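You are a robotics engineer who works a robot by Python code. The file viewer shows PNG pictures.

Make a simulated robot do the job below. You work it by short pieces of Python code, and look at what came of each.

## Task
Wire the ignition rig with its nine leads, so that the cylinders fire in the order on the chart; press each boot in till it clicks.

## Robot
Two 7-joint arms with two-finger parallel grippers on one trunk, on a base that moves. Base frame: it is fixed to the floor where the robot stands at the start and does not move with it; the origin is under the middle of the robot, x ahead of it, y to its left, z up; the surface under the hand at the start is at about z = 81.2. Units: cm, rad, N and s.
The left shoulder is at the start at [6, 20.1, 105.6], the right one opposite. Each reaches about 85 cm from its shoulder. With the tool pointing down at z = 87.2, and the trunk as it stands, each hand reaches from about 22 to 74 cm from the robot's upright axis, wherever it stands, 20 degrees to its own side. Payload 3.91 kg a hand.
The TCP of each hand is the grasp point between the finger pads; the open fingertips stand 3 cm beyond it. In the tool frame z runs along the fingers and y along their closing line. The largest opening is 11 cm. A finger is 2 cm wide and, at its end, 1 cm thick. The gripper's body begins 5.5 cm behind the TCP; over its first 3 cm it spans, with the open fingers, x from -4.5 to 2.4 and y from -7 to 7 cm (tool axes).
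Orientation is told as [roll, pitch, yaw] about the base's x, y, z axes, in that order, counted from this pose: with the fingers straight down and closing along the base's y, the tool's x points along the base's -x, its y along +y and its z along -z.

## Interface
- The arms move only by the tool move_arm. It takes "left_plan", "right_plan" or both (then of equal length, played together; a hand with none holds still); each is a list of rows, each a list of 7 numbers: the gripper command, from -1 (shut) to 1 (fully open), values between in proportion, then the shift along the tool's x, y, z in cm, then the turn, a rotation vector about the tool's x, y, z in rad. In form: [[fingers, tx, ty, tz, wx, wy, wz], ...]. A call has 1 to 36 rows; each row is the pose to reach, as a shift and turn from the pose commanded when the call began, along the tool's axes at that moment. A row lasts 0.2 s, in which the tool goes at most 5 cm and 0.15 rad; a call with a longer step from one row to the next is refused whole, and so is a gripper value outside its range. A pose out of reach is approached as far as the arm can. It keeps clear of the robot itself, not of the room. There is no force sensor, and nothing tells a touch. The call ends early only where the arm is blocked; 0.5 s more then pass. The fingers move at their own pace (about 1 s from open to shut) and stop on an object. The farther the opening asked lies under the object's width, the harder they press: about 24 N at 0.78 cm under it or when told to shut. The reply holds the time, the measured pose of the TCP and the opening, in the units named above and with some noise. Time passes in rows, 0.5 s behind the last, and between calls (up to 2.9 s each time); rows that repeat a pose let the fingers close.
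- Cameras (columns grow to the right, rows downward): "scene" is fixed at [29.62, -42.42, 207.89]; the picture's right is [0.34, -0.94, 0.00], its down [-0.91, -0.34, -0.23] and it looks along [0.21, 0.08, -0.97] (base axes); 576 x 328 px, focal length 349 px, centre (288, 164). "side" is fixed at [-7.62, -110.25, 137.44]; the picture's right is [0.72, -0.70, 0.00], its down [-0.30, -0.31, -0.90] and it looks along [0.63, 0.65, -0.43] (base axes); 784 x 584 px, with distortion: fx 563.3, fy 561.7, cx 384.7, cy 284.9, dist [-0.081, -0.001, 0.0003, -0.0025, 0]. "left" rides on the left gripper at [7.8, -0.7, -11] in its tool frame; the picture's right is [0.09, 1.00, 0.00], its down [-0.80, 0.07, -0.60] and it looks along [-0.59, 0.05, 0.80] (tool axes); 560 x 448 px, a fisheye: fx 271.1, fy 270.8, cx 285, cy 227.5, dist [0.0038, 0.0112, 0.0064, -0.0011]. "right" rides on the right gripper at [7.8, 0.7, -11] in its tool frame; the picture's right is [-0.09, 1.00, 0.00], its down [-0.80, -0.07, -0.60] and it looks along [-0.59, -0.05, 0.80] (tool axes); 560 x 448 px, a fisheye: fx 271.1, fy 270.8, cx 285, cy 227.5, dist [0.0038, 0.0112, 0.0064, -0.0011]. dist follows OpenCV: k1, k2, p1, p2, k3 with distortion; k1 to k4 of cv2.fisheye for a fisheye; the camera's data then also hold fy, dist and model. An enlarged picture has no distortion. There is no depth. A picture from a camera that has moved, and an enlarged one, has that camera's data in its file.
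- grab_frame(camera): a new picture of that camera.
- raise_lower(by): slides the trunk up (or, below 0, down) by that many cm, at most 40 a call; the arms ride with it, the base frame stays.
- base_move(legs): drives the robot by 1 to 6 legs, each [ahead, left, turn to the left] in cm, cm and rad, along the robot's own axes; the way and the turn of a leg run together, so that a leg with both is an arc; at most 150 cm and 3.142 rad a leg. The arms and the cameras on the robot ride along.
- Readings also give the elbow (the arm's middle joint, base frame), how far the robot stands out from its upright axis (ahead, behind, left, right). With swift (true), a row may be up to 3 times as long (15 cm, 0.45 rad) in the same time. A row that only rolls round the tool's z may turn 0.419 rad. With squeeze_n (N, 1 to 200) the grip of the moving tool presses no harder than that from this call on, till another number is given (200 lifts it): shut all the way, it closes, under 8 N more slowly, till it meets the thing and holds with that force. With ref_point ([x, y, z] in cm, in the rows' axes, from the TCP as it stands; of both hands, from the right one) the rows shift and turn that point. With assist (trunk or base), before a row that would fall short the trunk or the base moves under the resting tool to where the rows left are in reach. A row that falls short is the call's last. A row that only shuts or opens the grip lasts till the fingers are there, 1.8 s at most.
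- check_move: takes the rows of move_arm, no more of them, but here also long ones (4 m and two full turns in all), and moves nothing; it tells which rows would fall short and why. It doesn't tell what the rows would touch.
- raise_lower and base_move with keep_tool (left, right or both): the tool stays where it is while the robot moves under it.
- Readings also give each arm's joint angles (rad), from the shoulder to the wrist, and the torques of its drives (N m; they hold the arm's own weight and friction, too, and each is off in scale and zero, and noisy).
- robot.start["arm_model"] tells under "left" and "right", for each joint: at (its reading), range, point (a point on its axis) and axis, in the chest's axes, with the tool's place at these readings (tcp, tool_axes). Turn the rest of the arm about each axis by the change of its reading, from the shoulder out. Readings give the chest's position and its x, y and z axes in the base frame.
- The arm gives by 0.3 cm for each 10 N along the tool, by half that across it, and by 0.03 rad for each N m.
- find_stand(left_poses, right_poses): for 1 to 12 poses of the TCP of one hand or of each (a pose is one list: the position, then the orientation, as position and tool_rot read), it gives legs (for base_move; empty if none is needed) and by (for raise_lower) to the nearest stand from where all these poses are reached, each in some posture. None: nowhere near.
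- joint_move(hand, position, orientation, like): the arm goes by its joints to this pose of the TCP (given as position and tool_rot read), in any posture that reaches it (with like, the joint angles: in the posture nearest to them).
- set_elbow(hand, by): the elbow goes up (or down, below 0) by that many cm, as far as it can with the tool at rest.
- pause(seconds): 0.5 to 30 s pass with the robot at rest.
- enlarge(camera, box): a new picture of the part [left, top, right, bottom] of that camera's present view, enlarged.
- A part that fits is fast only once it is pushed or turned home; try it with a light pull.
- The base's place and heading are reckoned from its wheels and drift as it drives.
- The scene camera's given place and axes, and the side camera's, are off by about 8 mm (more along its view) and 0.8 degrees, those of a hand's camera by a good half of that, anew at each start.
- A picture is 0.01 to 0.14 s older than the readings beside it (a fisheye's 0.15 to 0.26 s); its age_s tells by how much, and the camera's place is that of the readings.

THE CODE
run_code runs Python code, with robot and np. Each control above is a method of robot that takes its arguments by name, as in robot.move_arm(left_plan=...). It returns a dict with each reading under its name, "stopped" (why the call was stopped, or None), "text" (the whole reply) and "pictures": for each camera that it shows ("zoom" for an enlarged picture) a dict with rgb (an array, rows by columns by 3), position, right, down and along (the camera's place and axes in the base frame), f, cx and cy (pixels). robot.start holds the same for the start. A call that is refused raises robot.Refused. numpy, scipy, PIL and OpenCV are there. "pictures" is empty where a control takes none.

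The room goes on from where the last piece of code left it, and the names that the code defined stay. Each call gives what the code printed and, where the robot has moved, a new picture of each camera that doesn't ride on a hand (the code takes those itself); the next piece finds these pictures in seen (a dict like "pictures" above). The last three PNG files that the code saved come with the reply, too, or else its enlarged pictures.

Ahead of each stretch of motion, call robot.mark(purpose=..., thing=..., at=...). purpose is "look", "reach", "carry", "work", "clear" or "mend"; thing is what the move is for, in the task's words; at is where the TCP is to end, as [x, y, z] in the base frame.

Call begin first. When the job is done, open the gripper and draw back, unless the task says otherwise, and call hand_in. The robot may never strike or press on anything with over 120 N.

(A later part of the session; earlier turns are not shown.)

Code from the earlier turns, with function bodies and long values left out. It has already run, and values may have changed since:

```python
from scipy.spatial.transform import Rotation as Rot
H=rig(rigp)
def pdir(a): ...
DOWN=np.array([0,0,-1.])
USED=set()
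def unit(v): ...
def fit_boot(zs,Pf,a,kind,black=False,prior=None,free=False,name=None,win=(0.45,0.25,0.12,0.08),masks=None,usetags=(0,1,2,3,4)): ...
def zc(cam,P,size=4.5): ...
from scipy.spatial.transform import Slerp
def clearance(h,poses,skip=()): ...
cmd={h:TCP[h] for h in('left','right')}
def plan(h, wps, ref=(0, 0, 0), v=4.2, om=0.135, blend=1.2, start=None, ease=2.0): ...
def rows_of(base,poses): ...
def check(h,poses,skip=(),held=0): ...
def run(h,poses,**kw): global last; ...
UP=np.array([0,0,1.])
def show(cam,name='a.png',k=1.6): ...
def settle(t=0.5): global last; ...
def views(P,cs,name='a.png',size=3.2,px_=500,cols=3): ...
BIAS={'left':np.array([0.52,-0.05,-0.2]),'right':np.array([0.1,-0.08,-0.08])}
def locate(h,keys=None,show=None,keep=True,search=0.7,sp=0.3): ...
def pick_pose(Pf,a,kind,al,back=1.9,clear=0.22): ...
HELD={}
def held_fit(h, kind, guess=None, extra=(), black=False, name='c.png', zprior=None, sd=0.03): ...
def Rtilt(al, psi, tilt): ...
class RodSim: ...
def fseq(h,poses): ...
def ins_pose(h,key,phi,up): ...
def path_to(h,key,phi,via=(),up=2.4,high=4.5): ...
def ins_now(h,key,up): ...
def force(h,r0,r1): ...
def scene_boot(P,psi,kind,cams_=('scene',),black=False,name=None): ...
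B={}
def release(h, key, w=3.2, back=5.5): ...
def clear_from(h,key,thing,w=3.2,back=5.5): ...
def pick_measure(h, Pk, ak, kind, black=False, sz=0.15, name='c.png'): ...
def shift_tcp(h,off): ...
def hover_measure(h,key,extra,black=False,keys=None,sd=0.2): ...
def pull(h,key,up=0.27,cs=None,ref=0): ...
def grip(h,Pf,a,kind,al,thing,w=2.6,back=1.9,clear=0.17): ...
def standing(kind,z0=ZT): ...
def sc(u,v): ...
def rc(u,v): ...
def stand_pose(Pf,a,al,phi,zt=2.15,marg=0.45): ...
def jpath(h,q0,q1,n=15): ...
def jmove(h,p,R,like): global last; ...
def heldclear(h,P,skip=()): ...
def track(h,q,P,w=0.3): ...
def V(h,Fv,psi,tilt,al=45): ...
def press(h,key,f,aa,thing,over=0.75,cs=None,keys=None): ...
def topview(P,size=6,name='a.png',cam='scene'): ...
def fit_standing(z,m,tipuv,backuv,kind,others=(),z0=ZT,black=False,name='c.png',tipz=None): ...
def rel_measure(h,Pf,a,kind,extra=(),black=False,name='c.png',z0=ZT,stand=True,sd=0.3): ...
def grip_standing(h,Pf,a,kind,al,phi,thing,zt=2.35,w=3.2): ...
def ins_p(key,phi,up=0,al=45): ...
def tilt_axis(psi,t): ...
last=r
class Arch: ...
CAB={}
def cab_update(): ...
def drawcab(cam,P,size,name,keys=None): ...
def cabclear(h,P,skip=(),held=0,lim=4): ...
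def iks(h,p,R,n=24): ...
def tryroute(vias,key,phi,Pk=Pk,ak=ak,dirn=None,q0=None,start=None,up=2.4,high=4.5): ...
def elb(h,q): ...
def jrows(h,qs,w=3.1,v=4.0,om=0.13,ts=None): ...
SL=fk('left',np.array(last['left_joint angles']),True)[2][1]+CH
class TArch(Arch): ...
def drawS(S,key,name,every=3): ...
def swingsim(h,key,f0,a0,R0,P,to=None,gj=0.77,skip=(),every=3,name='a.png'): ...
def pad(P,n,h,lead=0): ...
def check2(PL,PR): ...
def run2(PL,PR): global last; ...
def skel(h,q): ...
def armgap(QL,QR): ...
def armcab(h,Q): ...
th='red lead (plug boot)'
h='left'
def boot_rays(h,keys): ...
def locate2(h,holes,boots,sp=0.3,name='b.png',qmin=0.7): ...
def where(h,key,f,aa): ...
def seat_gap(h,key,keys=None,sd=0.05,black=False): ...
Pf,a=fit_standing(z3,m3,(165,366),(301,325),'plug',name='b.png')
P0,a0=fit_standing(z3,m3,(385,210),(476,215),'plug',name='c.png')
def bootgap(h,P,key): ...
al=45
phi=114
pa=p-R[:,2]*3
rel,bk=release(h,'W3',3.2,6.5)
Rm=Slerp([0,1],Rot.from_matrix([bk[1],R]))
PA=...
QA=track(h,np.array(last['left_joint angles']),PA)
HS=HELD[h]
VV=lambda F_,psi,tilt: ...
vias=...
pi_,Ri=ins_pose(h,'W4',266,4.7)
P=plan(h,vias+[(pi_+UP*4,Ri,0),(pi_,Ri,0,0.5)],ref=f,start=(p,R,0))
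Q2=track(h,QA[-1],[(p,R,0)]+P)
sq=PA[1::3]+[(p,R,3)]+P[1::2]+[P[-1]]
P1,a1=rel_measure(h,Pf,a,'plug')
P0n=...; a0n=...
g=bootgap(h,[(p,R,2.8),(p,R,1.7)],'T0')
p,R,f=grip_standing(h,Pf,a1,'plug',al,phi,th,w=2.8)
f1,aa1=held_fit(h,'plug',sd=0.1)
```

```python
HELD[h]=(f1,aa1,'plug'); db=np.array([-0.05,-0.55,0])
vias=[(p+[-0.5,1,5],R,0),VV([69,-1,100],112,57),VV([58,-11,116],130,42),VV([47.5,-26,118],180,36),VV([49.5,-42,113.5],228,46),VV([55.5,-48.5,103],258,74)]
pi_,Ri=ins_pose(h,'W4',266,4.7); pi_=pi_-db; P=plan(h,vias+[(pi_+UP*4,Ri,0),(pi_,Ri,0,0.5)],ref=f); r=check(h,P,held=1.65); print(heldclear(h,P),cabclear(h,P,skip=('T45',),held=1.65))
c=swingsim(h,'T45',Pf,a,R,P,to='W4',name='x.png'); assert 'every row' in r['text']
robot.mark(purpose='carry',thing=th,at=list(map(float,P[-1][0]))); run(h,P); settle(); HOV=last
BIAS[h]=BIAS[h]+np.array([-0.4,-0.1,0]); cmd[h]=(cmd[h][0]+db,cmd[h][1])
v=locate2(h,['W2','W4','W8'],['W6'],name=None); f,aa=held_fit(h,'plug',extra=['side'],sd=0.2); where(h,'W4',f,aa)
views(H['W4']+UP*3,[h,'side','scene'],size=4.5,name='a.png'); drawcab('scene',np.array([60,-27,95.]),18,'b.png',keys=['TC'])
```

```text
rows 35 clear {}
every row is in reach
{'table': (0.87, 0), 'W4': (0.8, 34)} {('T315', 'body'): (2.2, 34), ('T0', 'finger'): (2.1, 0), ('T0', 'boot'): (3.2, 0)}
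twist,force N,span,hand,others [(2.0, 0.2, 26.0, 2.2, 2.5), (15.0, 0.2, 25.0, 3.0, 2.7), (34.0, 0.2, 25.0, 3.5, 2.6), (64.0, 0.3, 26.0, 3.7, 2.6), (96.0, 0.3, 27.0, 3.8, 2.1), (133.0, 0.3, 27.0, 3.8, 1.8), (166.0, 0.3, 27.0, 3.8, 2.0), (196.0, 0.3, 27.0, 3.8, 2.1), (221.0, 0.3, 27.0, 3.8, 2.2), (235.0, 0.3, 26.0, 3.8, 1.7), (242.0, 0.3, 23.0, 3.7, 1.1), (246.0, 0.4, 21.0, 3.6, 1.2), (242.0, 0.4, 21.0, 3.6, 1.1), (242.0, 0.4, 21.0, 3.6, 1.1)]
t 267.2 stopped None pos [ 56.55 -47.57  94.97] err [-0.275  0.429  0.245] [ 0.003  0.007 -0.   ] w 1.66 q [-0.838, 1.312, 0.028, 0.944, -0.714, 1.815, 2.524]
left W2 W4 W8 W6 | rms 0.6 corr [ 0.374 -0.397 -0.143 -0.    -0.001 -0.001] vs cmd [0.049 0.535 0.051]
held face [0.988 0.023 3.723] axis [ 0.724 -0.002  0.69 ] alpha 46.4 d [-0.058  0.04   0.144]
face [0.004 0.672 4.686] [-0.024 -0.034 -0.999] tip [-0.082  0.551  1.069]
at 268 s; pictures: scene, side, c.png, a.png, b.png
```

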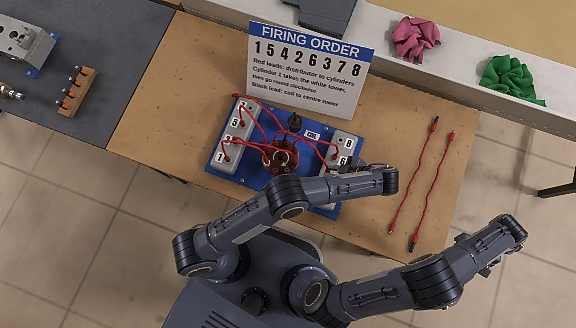

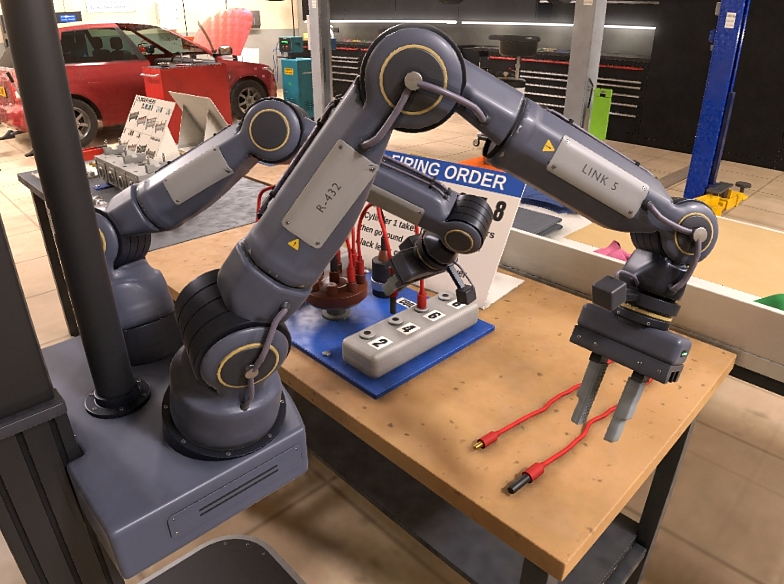

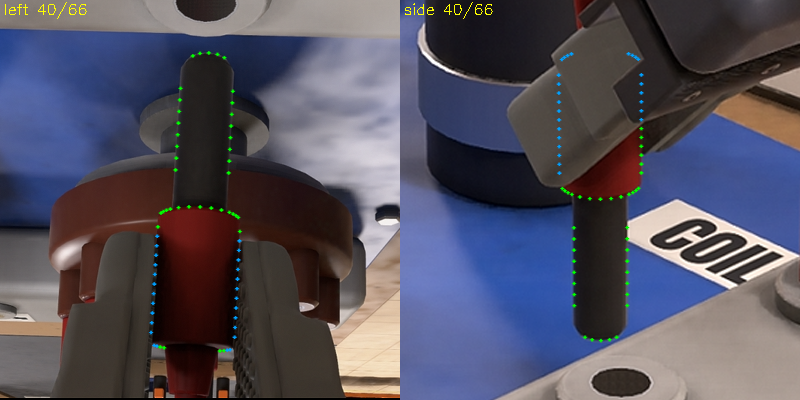

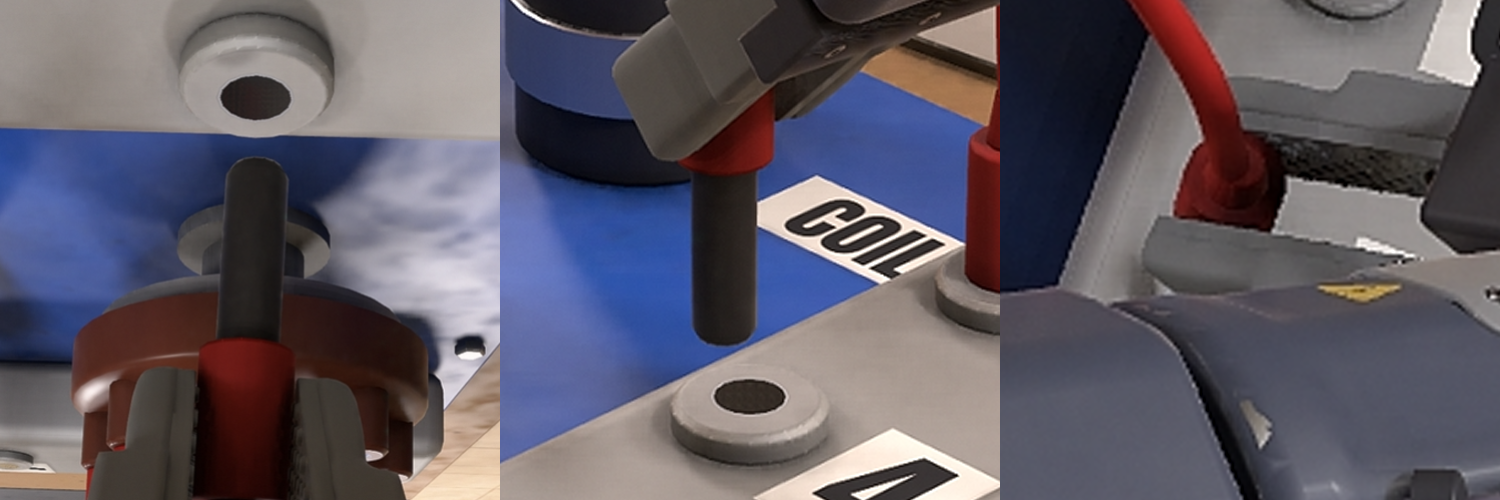

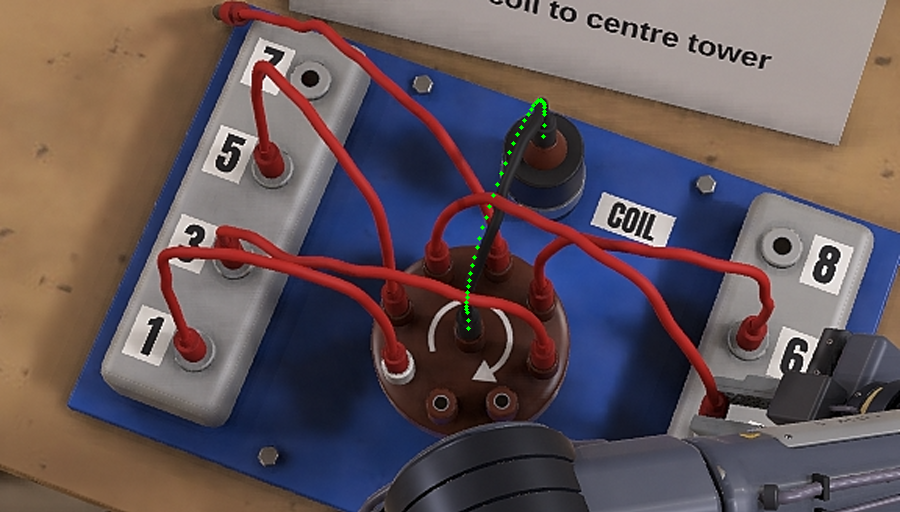

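```python
LM=(['W2','W8'],['W6'])
d=press(h,'W4',f,aa,th,cs=[h,'side'])
if d[2]<0.15: pull(h,'W4',cs=[h,'side'])
```

```text
t 270.1 stopped None pos [ 56.37 -48.5   90.28] err [-0.371  0.298  1.007] [ 0.007 -0.005  0.006] w 1.66 q [-0.852, 1.428, 0.0, 0.902, -0.719, 1.777, 2.576]
left W2 W8 W6 | rms 0.1 corr [ 0.195 -0.447 -0.178 -0.     0.001 -0.002] vs cmd [-0.034 -0.07   0.719]
  face rel. seat [-0.021 -0.049 -0.018] force [-1.403 -0.522 12.546]
t 270.7 stopped None pos [ 56.54 -48.32  90.21] err [-0.201  0.478 -0.083] [-0.007 -0.009  0.002] w 1.66 q [-0.853, 1.408, 0.0, 0.929, -0.714, 1.758, 2.583]
left W2 W8 W6 | rms 0.2 corr [ 0.192 -0.471 -0.191 -0.     0.    -0.   ] vs cmd [-0.049 -0.022 -0.281]
  face rel. seat [-0.029 -0.047 -0.026] force [ 5.922 -2.978 -8.882]
at 271 s; pictures: scene, side, a.png, b.png
```

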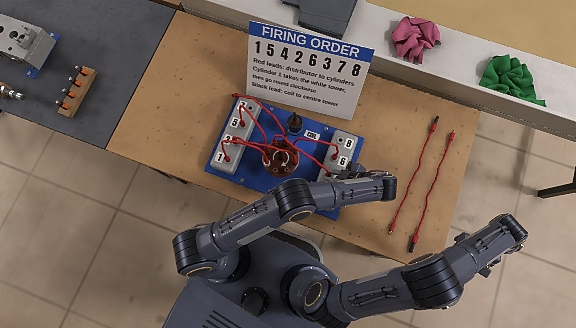

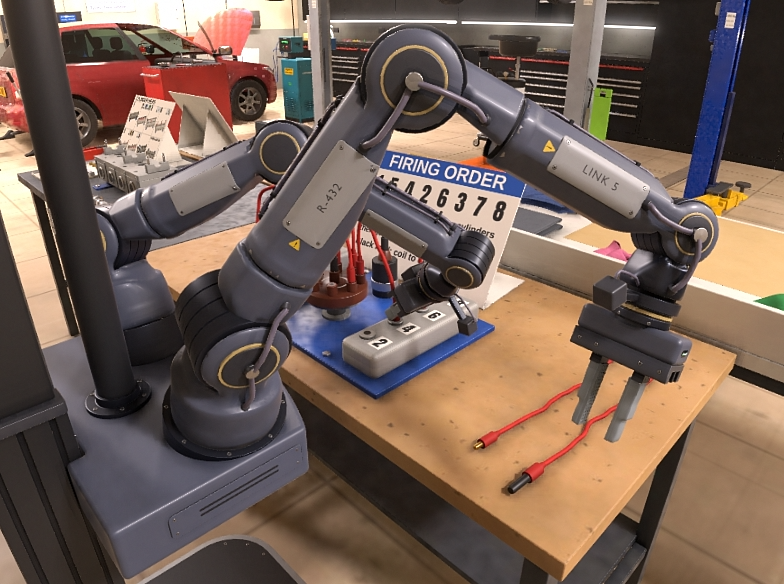

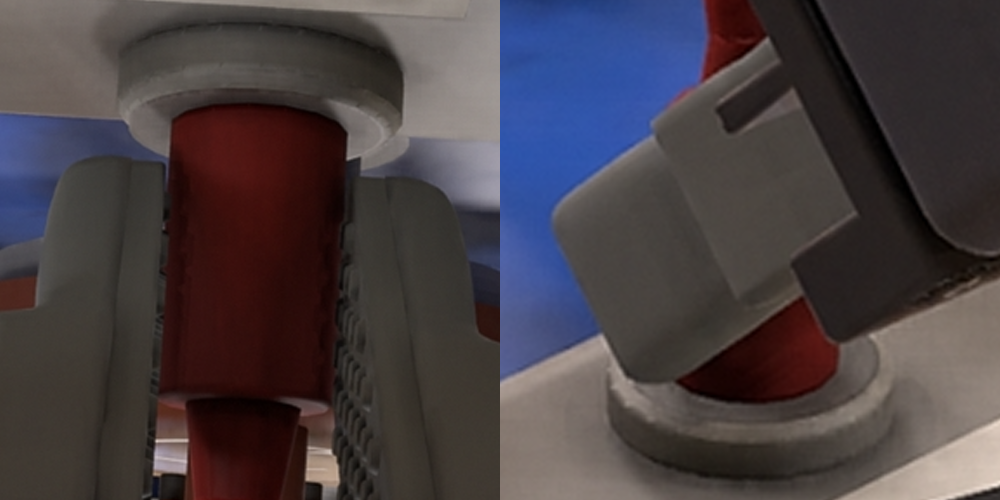

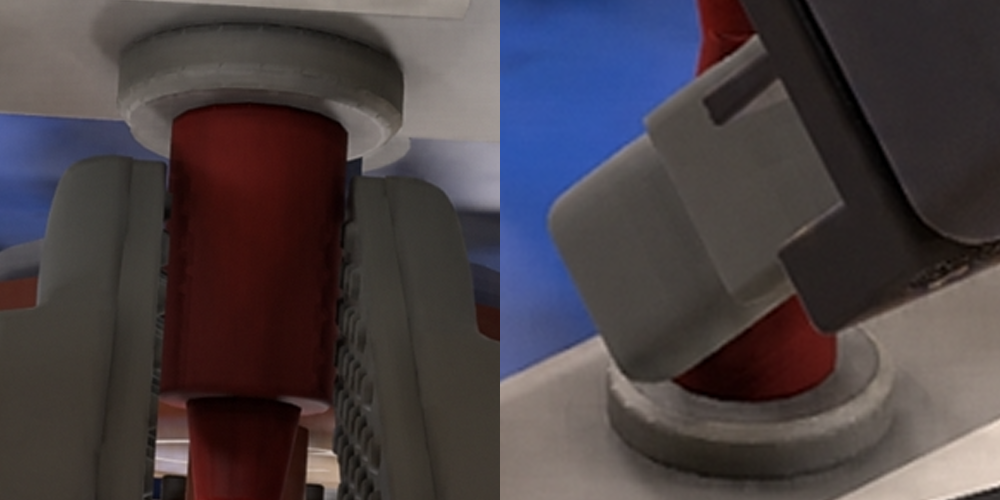

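```python
CAB['T45']=c
Pf,a,dm,t=fit_boot([zc('scene',B['T0'][0])],B['T0'][0],B['T0'][1],'plug',prior=lambda P_,a_:np.r_[standing('plug')(P_,a_),(a_-B['T0'][1])/0.03],win=(0.4,0.2,0.1,0.08),name='c.png'); print(Pf-B['T0'][0],a-B['T0'][1])
Pf,a=B['T0'][:2]
for phi in(70,85,100,115):
    p,R,f=stand_pose(Pf,a,45,phi,zt=2.35); print(phi,np.round(p-R[:,2]*20.5),round(np.linalg.norm(p-R[:,2]*20.5-SL)),clearance(h,[(p,R,2.9)]),cabclear(h,[(p,R,2.9)],skip=('T0',)))
drawcab('scene',np.array([61,-30,97.]),14,'b.png',keys=['T45','T270','T315','T0']); drawcab('side',np.array([60,-33,98.]),10,'a.png',keys=['T45','T315'])
```

```text
[-0.079 -0.146  0.28 ] [ 0.023 -0.044 -0.017]
70 [ 75.   1. 107.] 60 {('finger', 'bank'): (0.93, 0)} {}
85 [ 71.   2. 106.] 56 {('finger', 'bank'): (0.54, 0)} {}
100 [ 67.   2. 105.] 53 {('finger', 'bank'): (0.11, 0)} {}
115 [ 63.   1. 103.] 49 {('finger', 'plate'): (1.4, 0), ('finger', 'bank'): (-0.37, 0)} {('T90', 'body'): (3.6, 0)}
at 271 s; pictures: c.png, b.png, a.png
```

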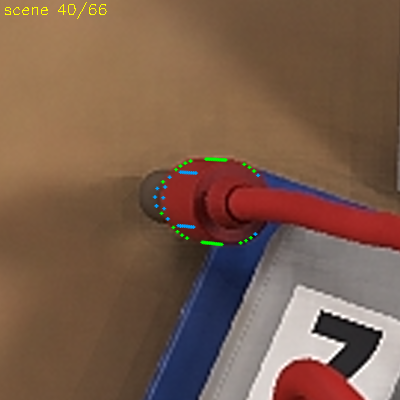

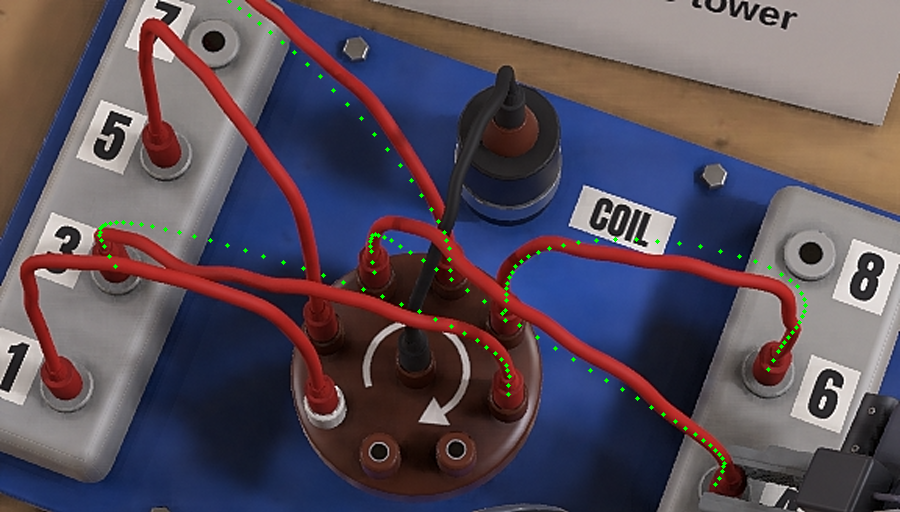

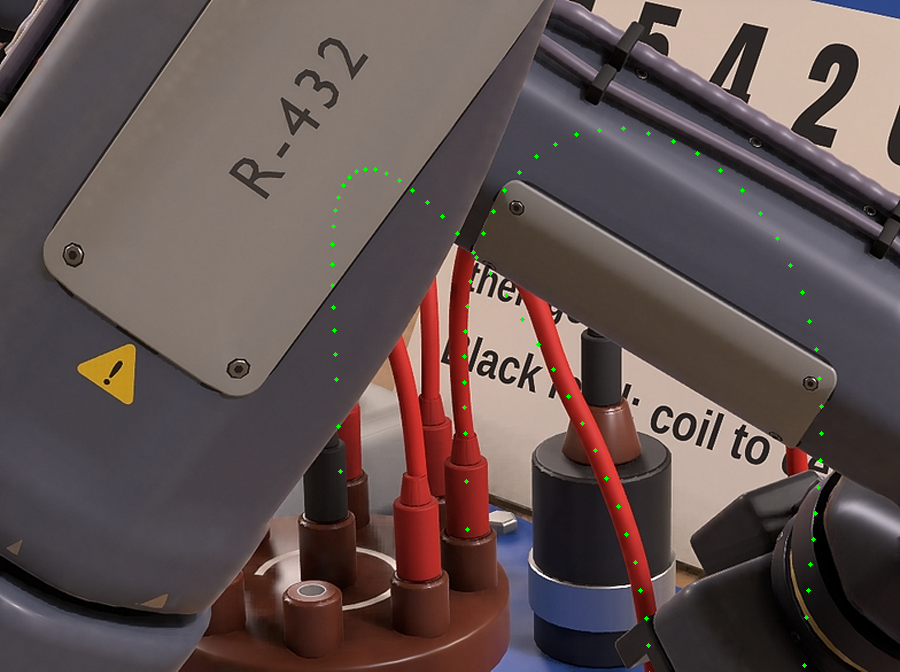

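```python
al=45; phi=72; p,R,f=stand_pose(Pf,a,al,phi,zt=2.35); pa=p-R[:,2]*3
rel,bk=release(h,'W4',3.2,6.5)
PA=rel+plan(h,[bk,(np.array([53,-52,108.]),Rtilt(45,245,68),3.2),(np.array([52,-32,117.]),Rtilt(45,190,50),3.1),(np.array([60,-7,113.]),Rtilt(45,125,55),3.0),(np.array([72,-0.5,99.]),Rtilt(45,82,58),2.9),(pa-R[:,2]*3+[0,0.5,0],R,2.9),(pa,R,2.9,0.6)],start=rel[-1],blend=0.9)
print(cabclear(h,PA[3:]),bootgap(h,PA,'T0')); check(h,PA,skip=('W4',)); QA=track(h,np.array(last['left_joint angles']),PA)
HS=HELD[h]; HELD[h]=(f,pdir(al),'plug'); VV=lambda F_,psi,tilt:V(h,F_,psi,tilt,al)
vias=[(p+[0,1,5],R,0),VV([71,-4,101],85,57),VV([59,-14,117],125,42),VV([48.5,-28,118.5],180,37),VV([45.5,-42,112.5],222,48),VV([48.5,-48,102],250,75)]
pi_,Ri=ins_pose(h,'W2',258,4.7); P=plan(h,vias+[(pi_+UP*4,Ri,0),(pi_,Ri,0,0.5)],ref=f,start=(p,R,0)); print(len(P),heldclear(h,P),cabclear(h,P,skip=('T0',),held=1.65))
Q2=track(h,QA[-1],[(p,R,0)]+P); print(np.round(Q2[::4],2)); c=swingsim(h,'T0',Pf,a,R,P,to='W2')
sq=PA[1::3]+[(p,R,3)]+P[2::2]+[P[-1]]; print(len(sq),robot.check_move(left_plan=rows_of(cmd[h],sq))['text']); HELD[h]=HS
```

```text
{('T45', 'finger'): (3.4, 0), ('T0', 'finger'): (1.4, 30)} 1.2
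rows 34 clear {('finger', 'bank'): (1.07, 1), ('finger', 'W4'): (0.54, 0)}
every row is in reach
max err 0.00 margin [1.145 0.541 2.248 0.584 2.208 0.102 0.479] end [ 0.264  1.013 -0.061  0.805 -0.068  1.288 -2.195]
35 {'table': (0.92, 0), 'bank': (0.22, 0), 'W2': (0.8, 34)} {}
max err 0.00 margin [0.903 0.733 1.907 0.768 2.566 0.192 0.748] end [-1.348  1.327 -0.659  1.23  -0.14   1.524  2.25 ]
[[ 0.27  1.05 -0.05  0.83 -0.08  1.22 -2.19]
 [ 0.22  0.85 -0.03  0.85 -0.11  1.42 -2.01]
 [-0.02  0.55 -0.12  1.06 -0.17  1.52 -1.47]
 [-0.4   0.38 -0.23  1.13 -0.3   1.74 -0.78]
 [-0.65  0.34 -0.32  1.24 -0.22  1.8  -0.07]
 [-0.89  0.32 -0.37  1.36 -0.13  1.76  0.66]
 [-1.13  0.41 -0.39  1.48 -0.13  1.53  1.4 ]
 [-1.3   0.73 -0.48  1.43 -0.22  1.47  1.94]
 [-1.34  1.21 -0.62  1.23 -0.2   1.59  2.23]]
twist,force N,span,hand,others [(0.0, 0.0, 28.0, 2.7, 3.1), (1.0, 0.2, 26.0, 3.2, 3.1), (4.0, 0.3, 26.0, 3.5, 1.1), (21.0, 0.4, 26.0, 3.5, 1.0), (63.0, 0.3, 28.0, 3.8, 1.0), (100.0, 0.4, 28.0, 3.9, 1.0), (124.0, 0.3, 28.0, 3.9, 1.1), (148.0, 0.3, 27.0, 3.8, 1.1), (163.0, 0.3, 28.0, 3.9, 1.0), (166.0, 0.4, 26.0, 3.8, 1.0), (162.0, 0.4, 23.0, 3.9, 0.9), (151.0, 0.5, 21.0, 3.9, 0.8), (129.0, 1.7, 22.0, 4.2, 0.4), (129.0, 1.7, 22.0, 4.2, 0.4)]
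30 every row is in reach
at 271 s; pictures: scene, side, a.png
```

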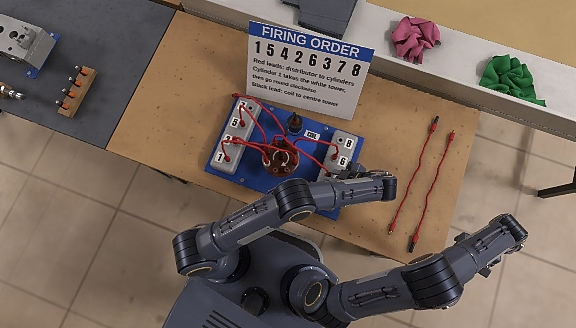

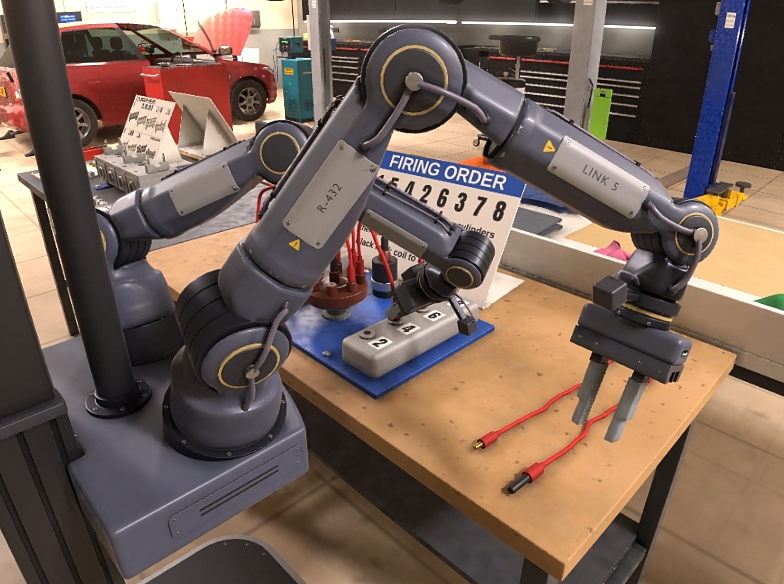

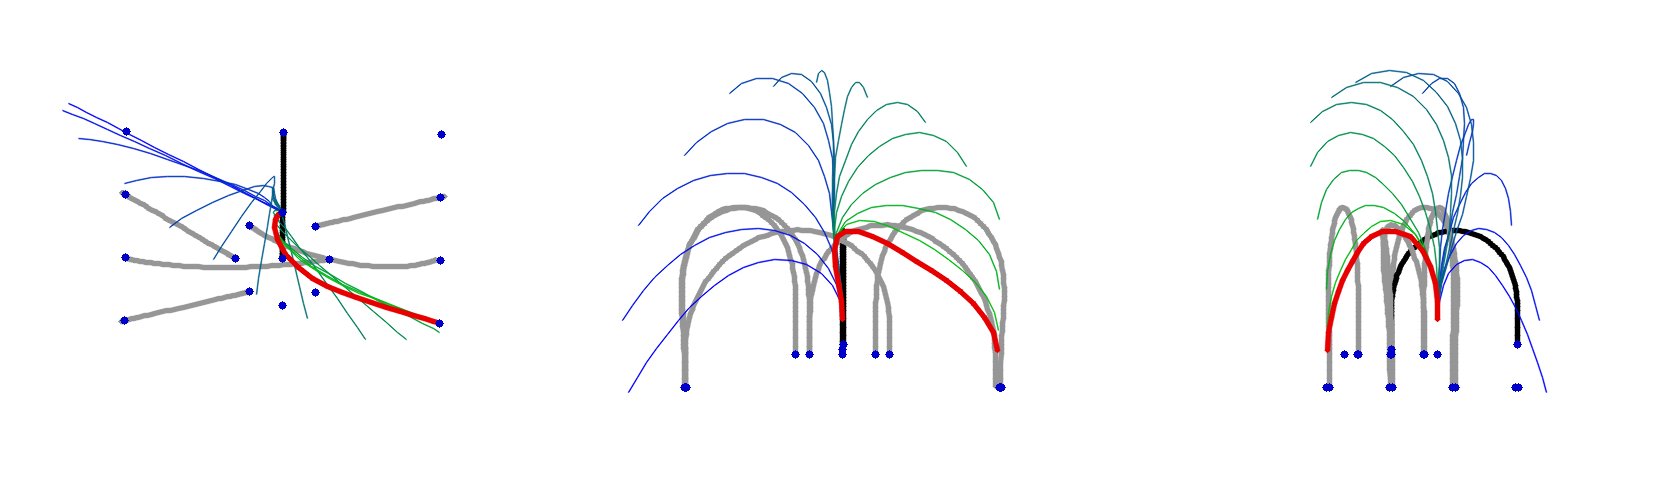

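```python
robot.mark(purpose='clear',thing=th,at=list(map(float,bk[0]))); run(h,PA[:4]); USED.add('W4'); LM=None
robot.mark(purpose='reach',thing=th,at=list(map(float,pa))); run(h,PA[4:]); settle(); BIAS[h]=np.array([0.5,0.,-0.18])
P1,a1=rel_measure(h,Pf,a,'plug'); show('left','a.png',1.5)
```

```text
t 272.5 stopped None pos [ 55.87 -52.12  94.22] err [-0.587  0.315  0.205] [ 0.007 -0.005  0.003] w 3.17 q [-0.913, 1.47, 0.0, 0.695, -0.7, 1.93, 2.498]
t 279.5 stopped None pos [74.31 -2.73 90.03] err [-0.513  0.421  0.566] [0.003 0.002 0.006] w 2.87 q [0.445, 1.007, 0.389, 0.84, -0.463, 1.321, -2.035]
left holes  | rms 0.0 corr [ 0.5   0.   -0.18  0.    0.    0.  ] vs cmd [0.042 0.383 0.342] [0.006 0.002 0.005]
seen [75.132 -3.39  82.974] [ 0.242  0.481 -0.843] d [-0.103  0.18   0.077] [-0.001 -0.007 -0.004] in tool [ 0.925 -0.069  6.802] [0.697 0.007 0.717] tip [76.008 -1.649 79.923]
at 280 s; pictures: scene, side, c.png, a.png
```

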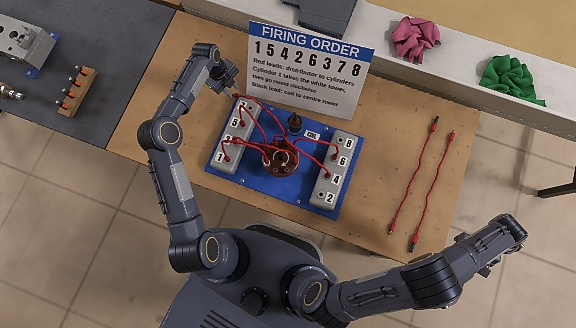

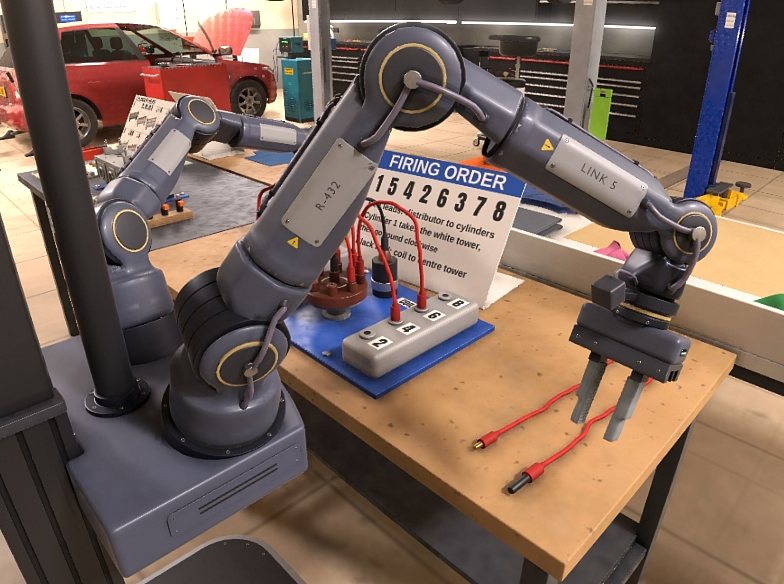

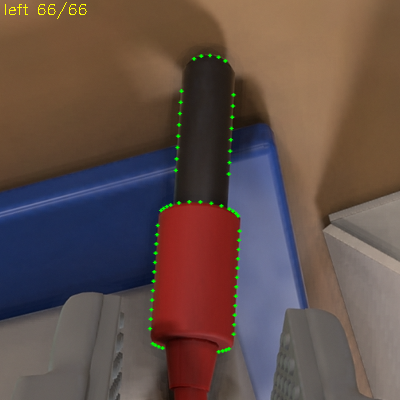

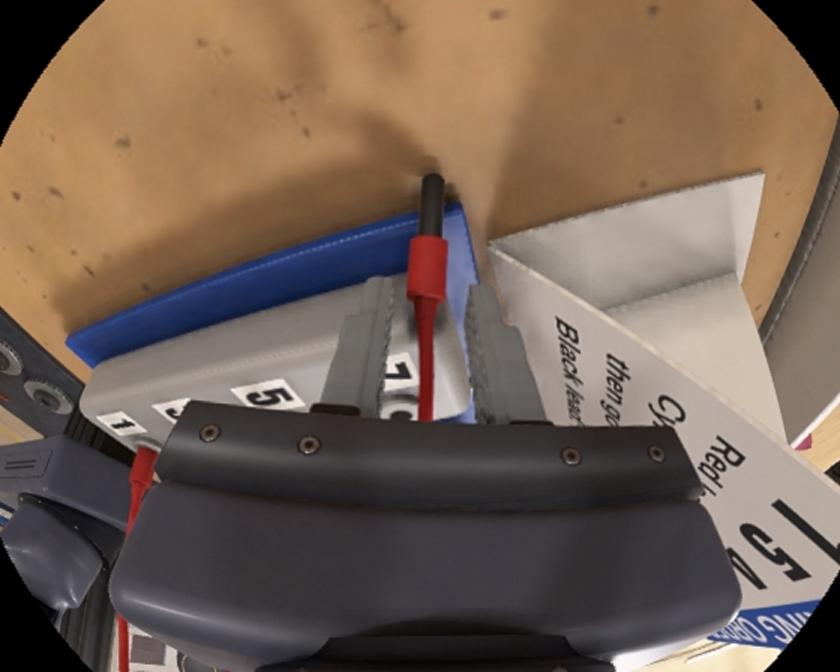

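```python
shift_tcp(h,Pf-P1); p,R,f=grip_standing(h,Pf,a1,'plug',al,phi,th,w=2.8); print(last[h+'_width']); settle(); locate(h,keys=[]); f1,aa1=held_fit(h,'plug',sd=0.1)
HELD[h]=(f1,aa1,'plug')
vias=[(p+[0.3,1.6,4.5],R,0),VV([71,-3.5,101],85,57),VV([60,-14,117],125,44),VV([51,-29,119],180,42),VV([50,-44,112.5],228,52),VV([50,-48.5,102],254,77)]
pi_,Ri=ins_pose(h,'W2',260,4.7); P=plan(h,vias+[(pi_+UP*4,Ri,0),(pi_,Ri,0,0.5)],ref=f); r=check(h,P,held=1.65); print(heldclear(h,P),cabclear(h,P,skip=('T0',),held=1.65))
Q2=track(h,np.array(last['left_joint angles']),P); c=swingsim(h,'T0',Pf,a,R,P,to='W2',name='a.png')
```

```text
{('finger', 'bank'): (0.87, 2)}
t 281.7 stopped None pos [74.22 -3.68 86.72] err [-0.62   0.118  0.176] [-0.003 -0.001 -0.005] w 1.66 q [0.461, 1.044, 0.387, 0.88, -0.463, 1.248, -2.039]
1.66
left holes  | rms 0.0 corr [ 0.603 -0.18  -0.257  0.     0.     0.   ] vs cmd [-0.087 -0.012 -0.067] [-0.001 -0.004 -0.004]
held face [ 1.276 -0.01   3.315] axis [0.704 0.012 0.71 ] alpha 44.8 d [ 0.132 -0.01  -0.178]
rows 35 clear {('finger', 'bank'): (0.83, 0)}
every row is in reach
{'bank': (0.6, 0), 'W2': (0.8, 34)} {}
max err 0.00 margin [0.96  0.767 2.004 0.734 2.396 0.225 0.65 ] end [-1.292  1.292 -0.561  1.229 -0.217  1.541  2.339]
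twist,force N,span,hand,others [(1.0, 0.0, 28.0, 2.6, 3.1), (2.0, 0.2, 27.0, 3.1, 3.1), (4.0, 0.2, 26.0, 3.4, 1.2), (18.0, 0.4, 26.0, 3.4, 1.0), (59.0, 0.4, 28.0, 3.7, 1.0), (98.0, 0.4, 28.0, 3.7, 1.0), (128.0, 0.4, 28.0, 3.8, 1.0), (156.0, 0.3, 27.0, 3.7, 1.1), (176.0, 0.3, 27.0, 3.7, 1.0), (176.0, 0.4, 25.0, 3.7, 1.0), (164.0, 0.4, 23.0, 3.7, 0.8), (149.0, 0.5, 21.0, 3.7, 0.8), (127.0, 1.8, 22.0, 4.0, 0.4), (127.0, 1.8, 22.0, 4.0, 0.4)]
at 282 s; pictures: scene, side, c.png, a.png
```

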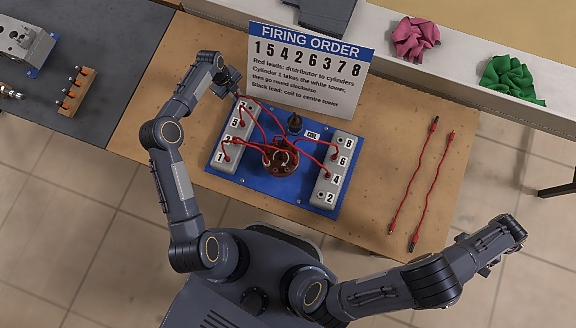

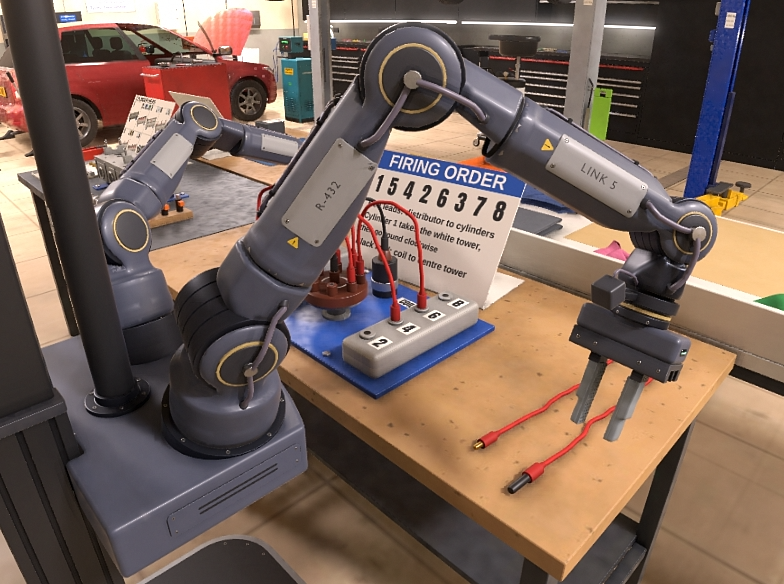

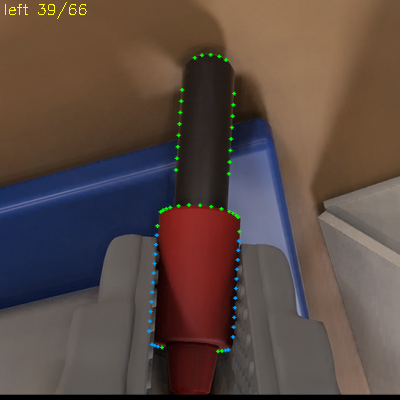

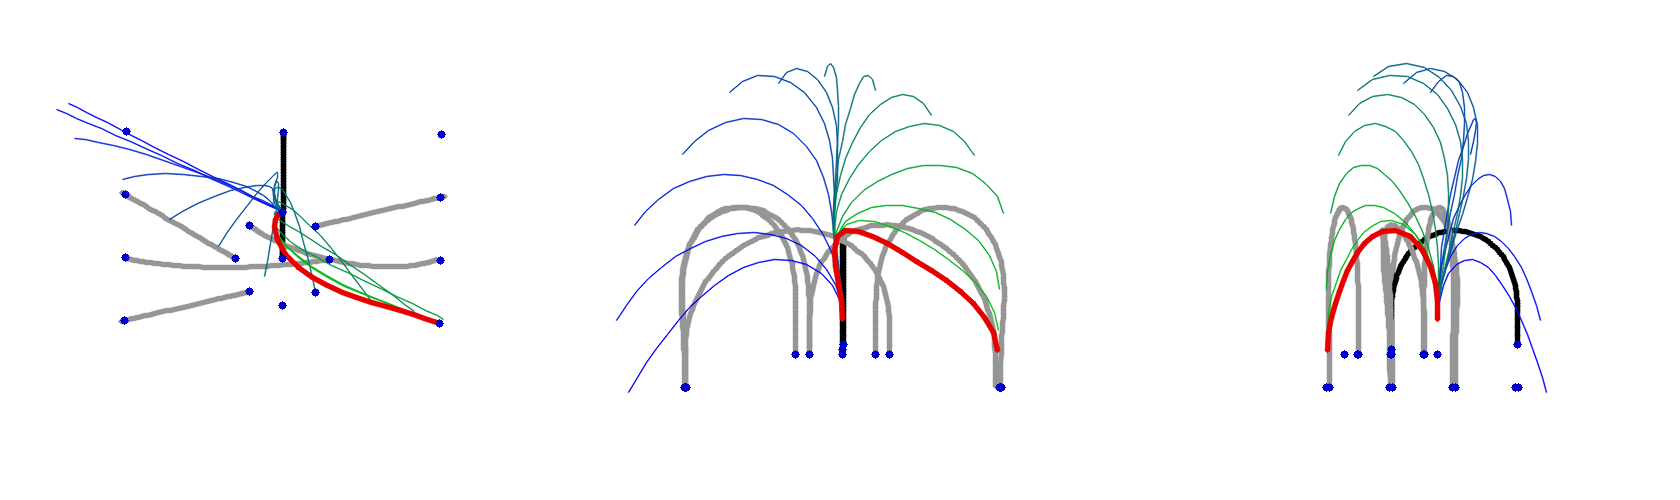

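```python
assert 'every row' in r['text']
robot.mark(purpose='carry',thing=th,at=list(map(float,P[-1][0]))); run(h,P); settle(); HOV=last
BIAS[h]=np.array([0.3,-0.42,-0.15])
v=locate2(h,['W2','W8'],['W4','W6'],name='x.png'); f,aa=held_fit(h,'plug',extra=['side'],sd=0.2); where(h,'W2',f,aa)
views(H['W2']+UP*3,[h,'side'],size=4.5,name='a.png'); drawcab('scene',np.array([60,-27,95.]),18,'b.png',keys=['TC'])
```

```text
t 289.6 stopped None pos [ 48.7  -47.95  94.73] err [-0.859  0.179  0.04 ] [-0.004 -0.008 -0.005] w 1.66 q [-1.035, 1.178, -0.063, 1.29, -0.604, 1.628, 2.635]
left W2 W8 W4 W6 | rms 1.1 corr [ 0.201 -0.406 -0.152  0.    -0.     0.002] vs cmd [-0.464 -0.164 -0.131]
held face [1.154 0.035 3.596] axis [0.725 0.008 0.689] alpha 46.4 d [-0.122  0.046  0.281]
face [-0.428  0.095  4.444] [ 0.005 -0.037 -0.999] tip [-0.41  -0.038  0.827]
at 290 s; pictures: scene, side, c.png, a.png, b.png
```

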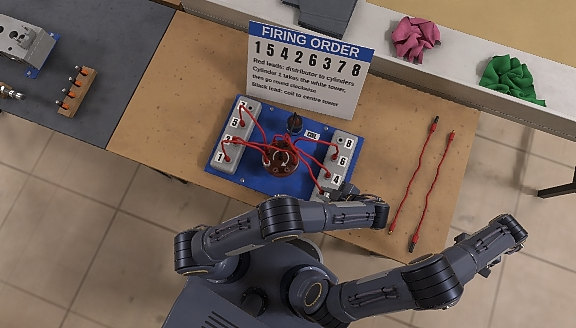

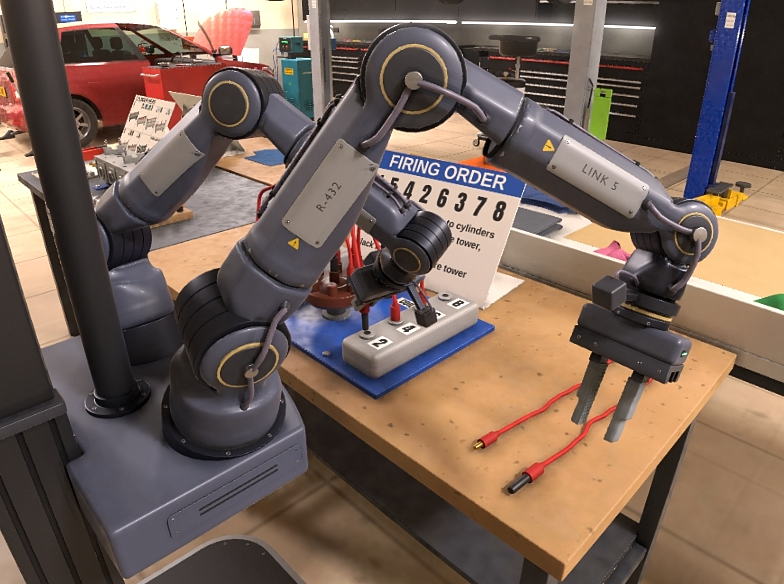

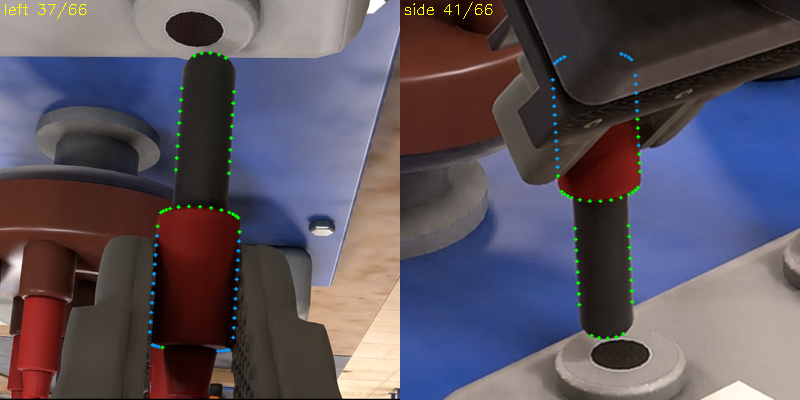

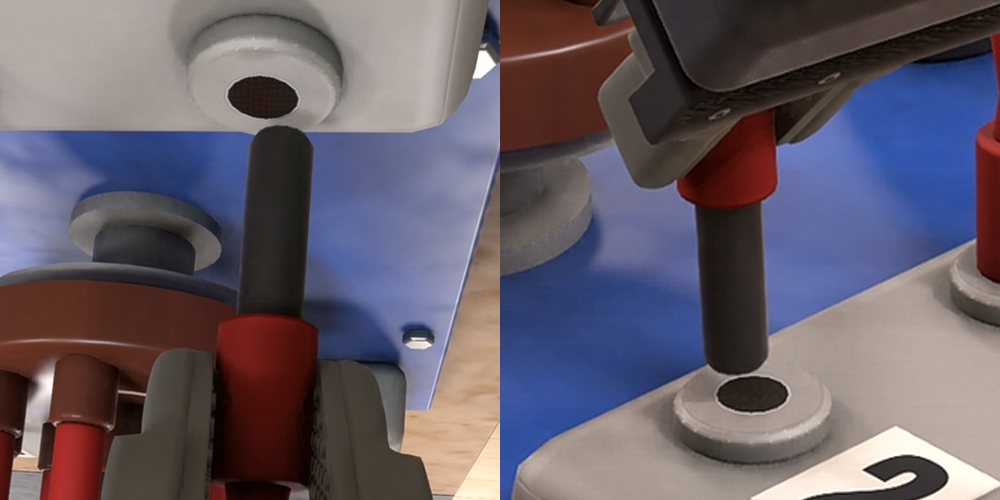

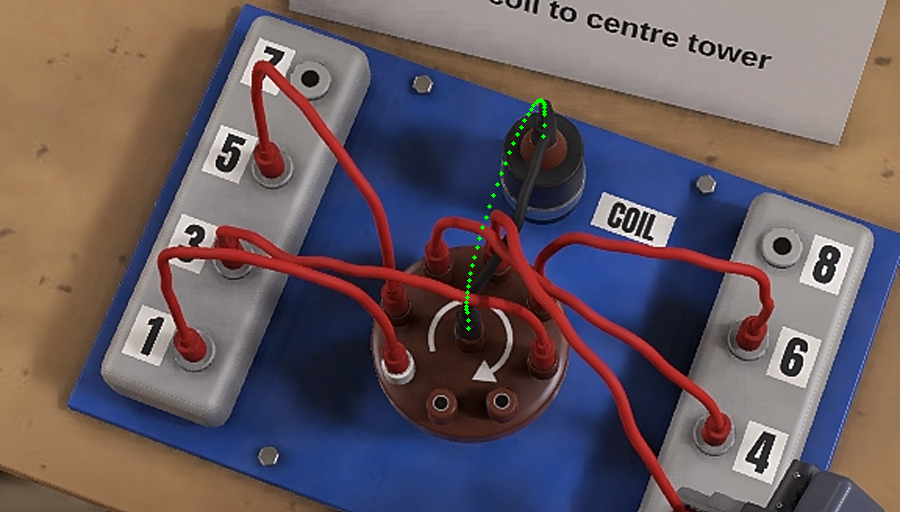

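```python
f,aa=held_fit(h,'plug',guess=(f,aa),extra=['side'],sd=0.2,name='x.png'); where(h,'W2',f,aa)
LM=(['W8'],['W4','W6'])
d=press(h,'W2',f,aa,th,cs=[h,'side'])
if d[2]<0.15: pull(h,'W2',cs=[h,'side'])
```

```text
held face [1.155 0.029 3.591] axis [0.724 0.011 0.69 ] alpha 46.4 d [ 0.002 -0.006 -0.004]
face [-0.423  0.09   4.446] [ 0.002 -0.036 -0.999] tip [-0.414 -0.039  0.829]
t 292.6 stopped None pos [ 49.12 -48.11  90.27] err [-0.406  0.393  0.968] [ 0.009 -0.004 -0.   ] w 1.66 q [-1.026, 1.297, -0.082, 1.244, -0.609, 1.593, 2.655]
left W8 W4 W6 | rms 0.9 corr [ 0.245 -0.302 -0.167  0.     0.    -0.002] vs cmd [0.003 0.056 0.71 ]
  face rel. seat [ 0.024  0.073 -0.029] force [-1.103  0.291 15.086]
t 293.4 stopped None pos [ 49.17 -48.07  90.4 ] err [-0.356  0.433  0.078] [-0.003 -0.001 -0.001] w 1.66 q [-1.016, 1.279, -0.059, 1.262, -0.625, 1.59, 2.667]
left W8 W4 W6 | rms 0.9 corr [ 0.36  -0.366 -0.28  -0.    -0.004 -0.   ] vs cmd [ 0.009  0.127 -0.353]
  face rel. seat [ 0.029  0.113 -0.088] force [ 4.163 -1.183 -9.534]
at 293 s; pictures: scene, side, x.png, a.png, b.png
```

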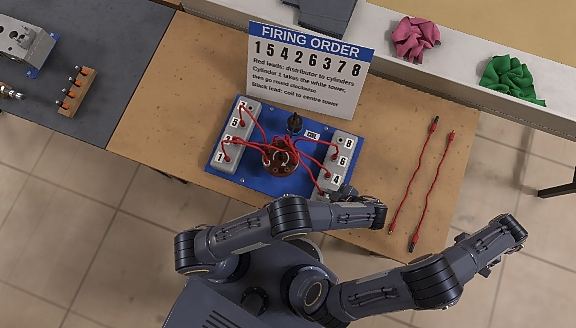

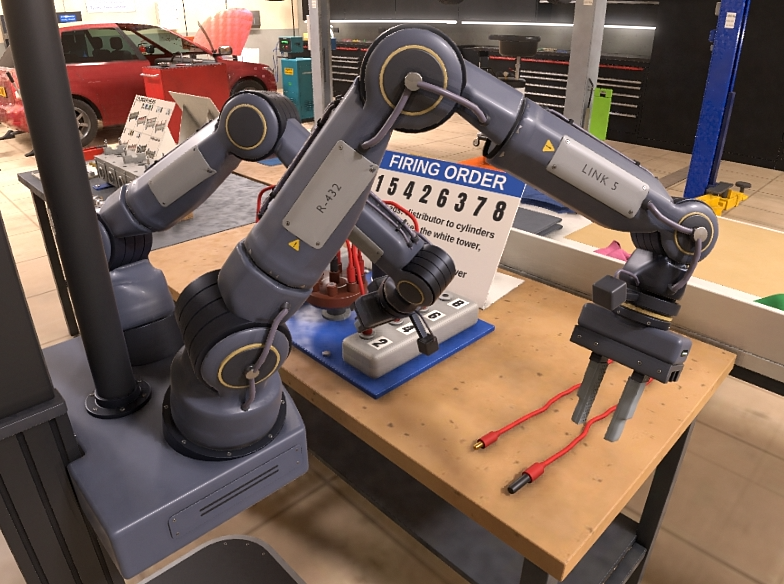

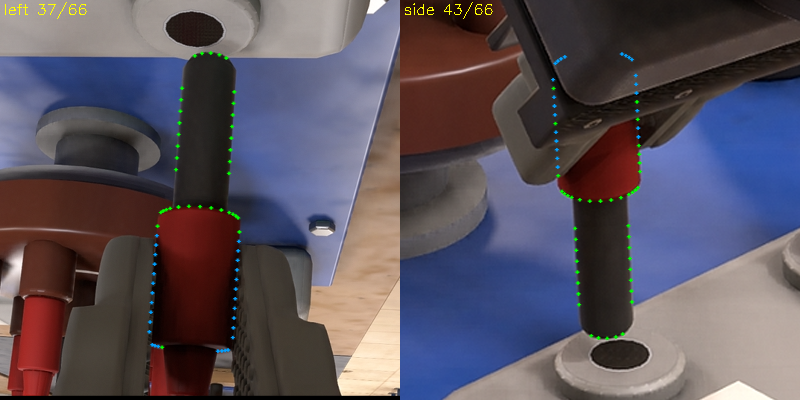

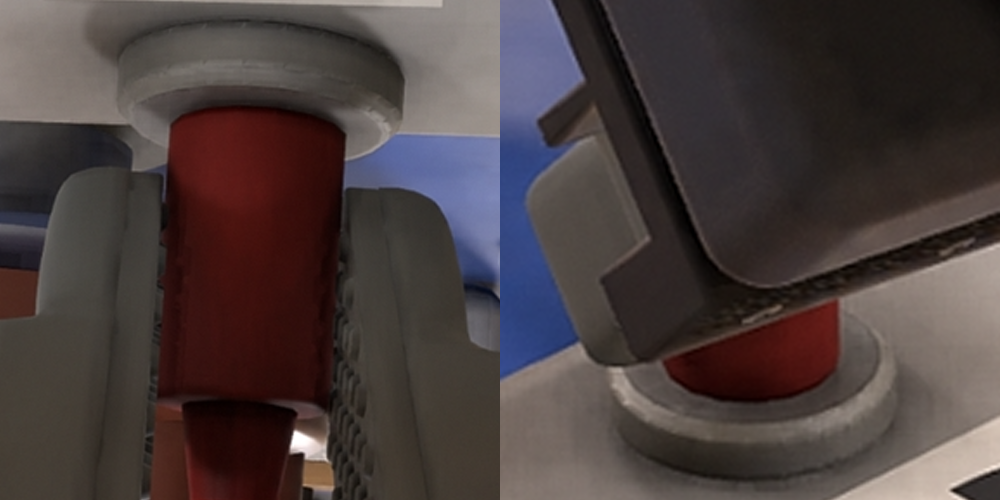

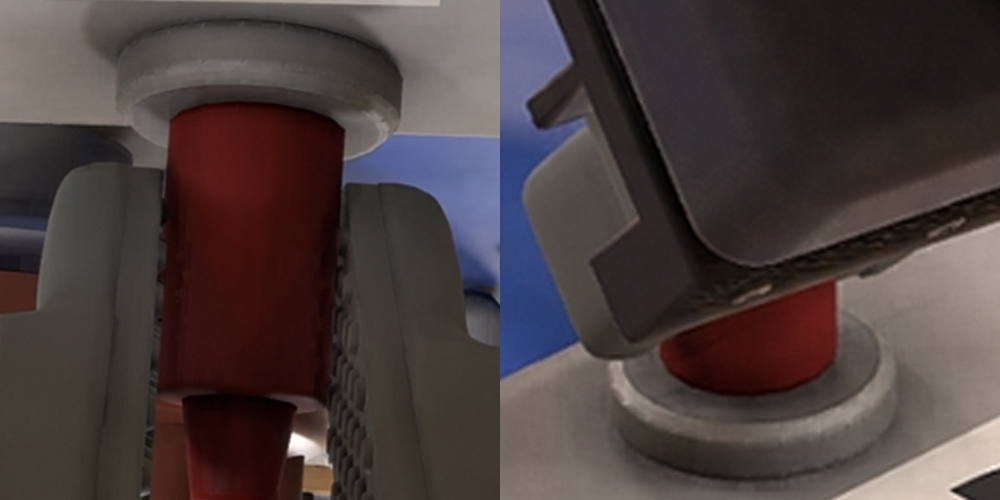

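```python
hr='right'; HSr=HELD[hr]; HELD[hr]=(np.array([0.829,0,3.858]),unit(np.array([0.71,0,0.704])),'pin'); Pk,ak,_=B['R2n']; pp,Rp=pick_pose(Pk,ak,'pin',45)
vias=[(pp+UP*3,Rp,0),V(hr,[36.5,-70,96],182,20),V(hr,[32,-65,111],185,42),V(hr,[41,-52,107],193,62),V(hr,[52,-39,100],205,86)]
p_,R_=ins_pose(hr,'T270',212,2.4); Pold=plan(hr,vias+[(p_+UP*2.1,R_,0),(p_,R_,0,0.5)],ref=HELD[hr][0],start=(pp,Rp,0)); seq=[(Pk,ak)]+fseq(hr,Pold)+[(H['T270'],DOWN)]
for k_,mb_,mu in((3300,24,.8),(3300,24,.4),(5000,24,.8),(3300,12,.8),(5000,12,.5),(7000,24,.5)):
    s=RodSim(Pk,ak,-ak,k=k_,mb=mb_,mu=mu).go(seq); print(k_,mb_,mu,s.boot())
z=drawcab('scene',np.array([57,-34,97.]),14,'b.png',keys=['TC']); show('left','a.png',1.5)
```

```text
3300 24 0.8 (array([ 57.76 , -59.631,  83.024]), -88, 71)
3300 24 0.4 (array([ 61.404, -55.878,  83.161]), -79, 86)
5000 24 0.8 (array([ 65.82 , -56.319,  83.164]), -68, 78)
3300 12 0.8 (array([ 60.659, -55.645,  83.262]), -84, 88)
5000 12 0.5 (array([ 79.69 , -17.256,  82.931]), 37, 57)
7000 24 0.5 (array([ 80.131, -20.425,  83.075]), 31, 63)
at 293 s; pictures: b.png, a.png
```

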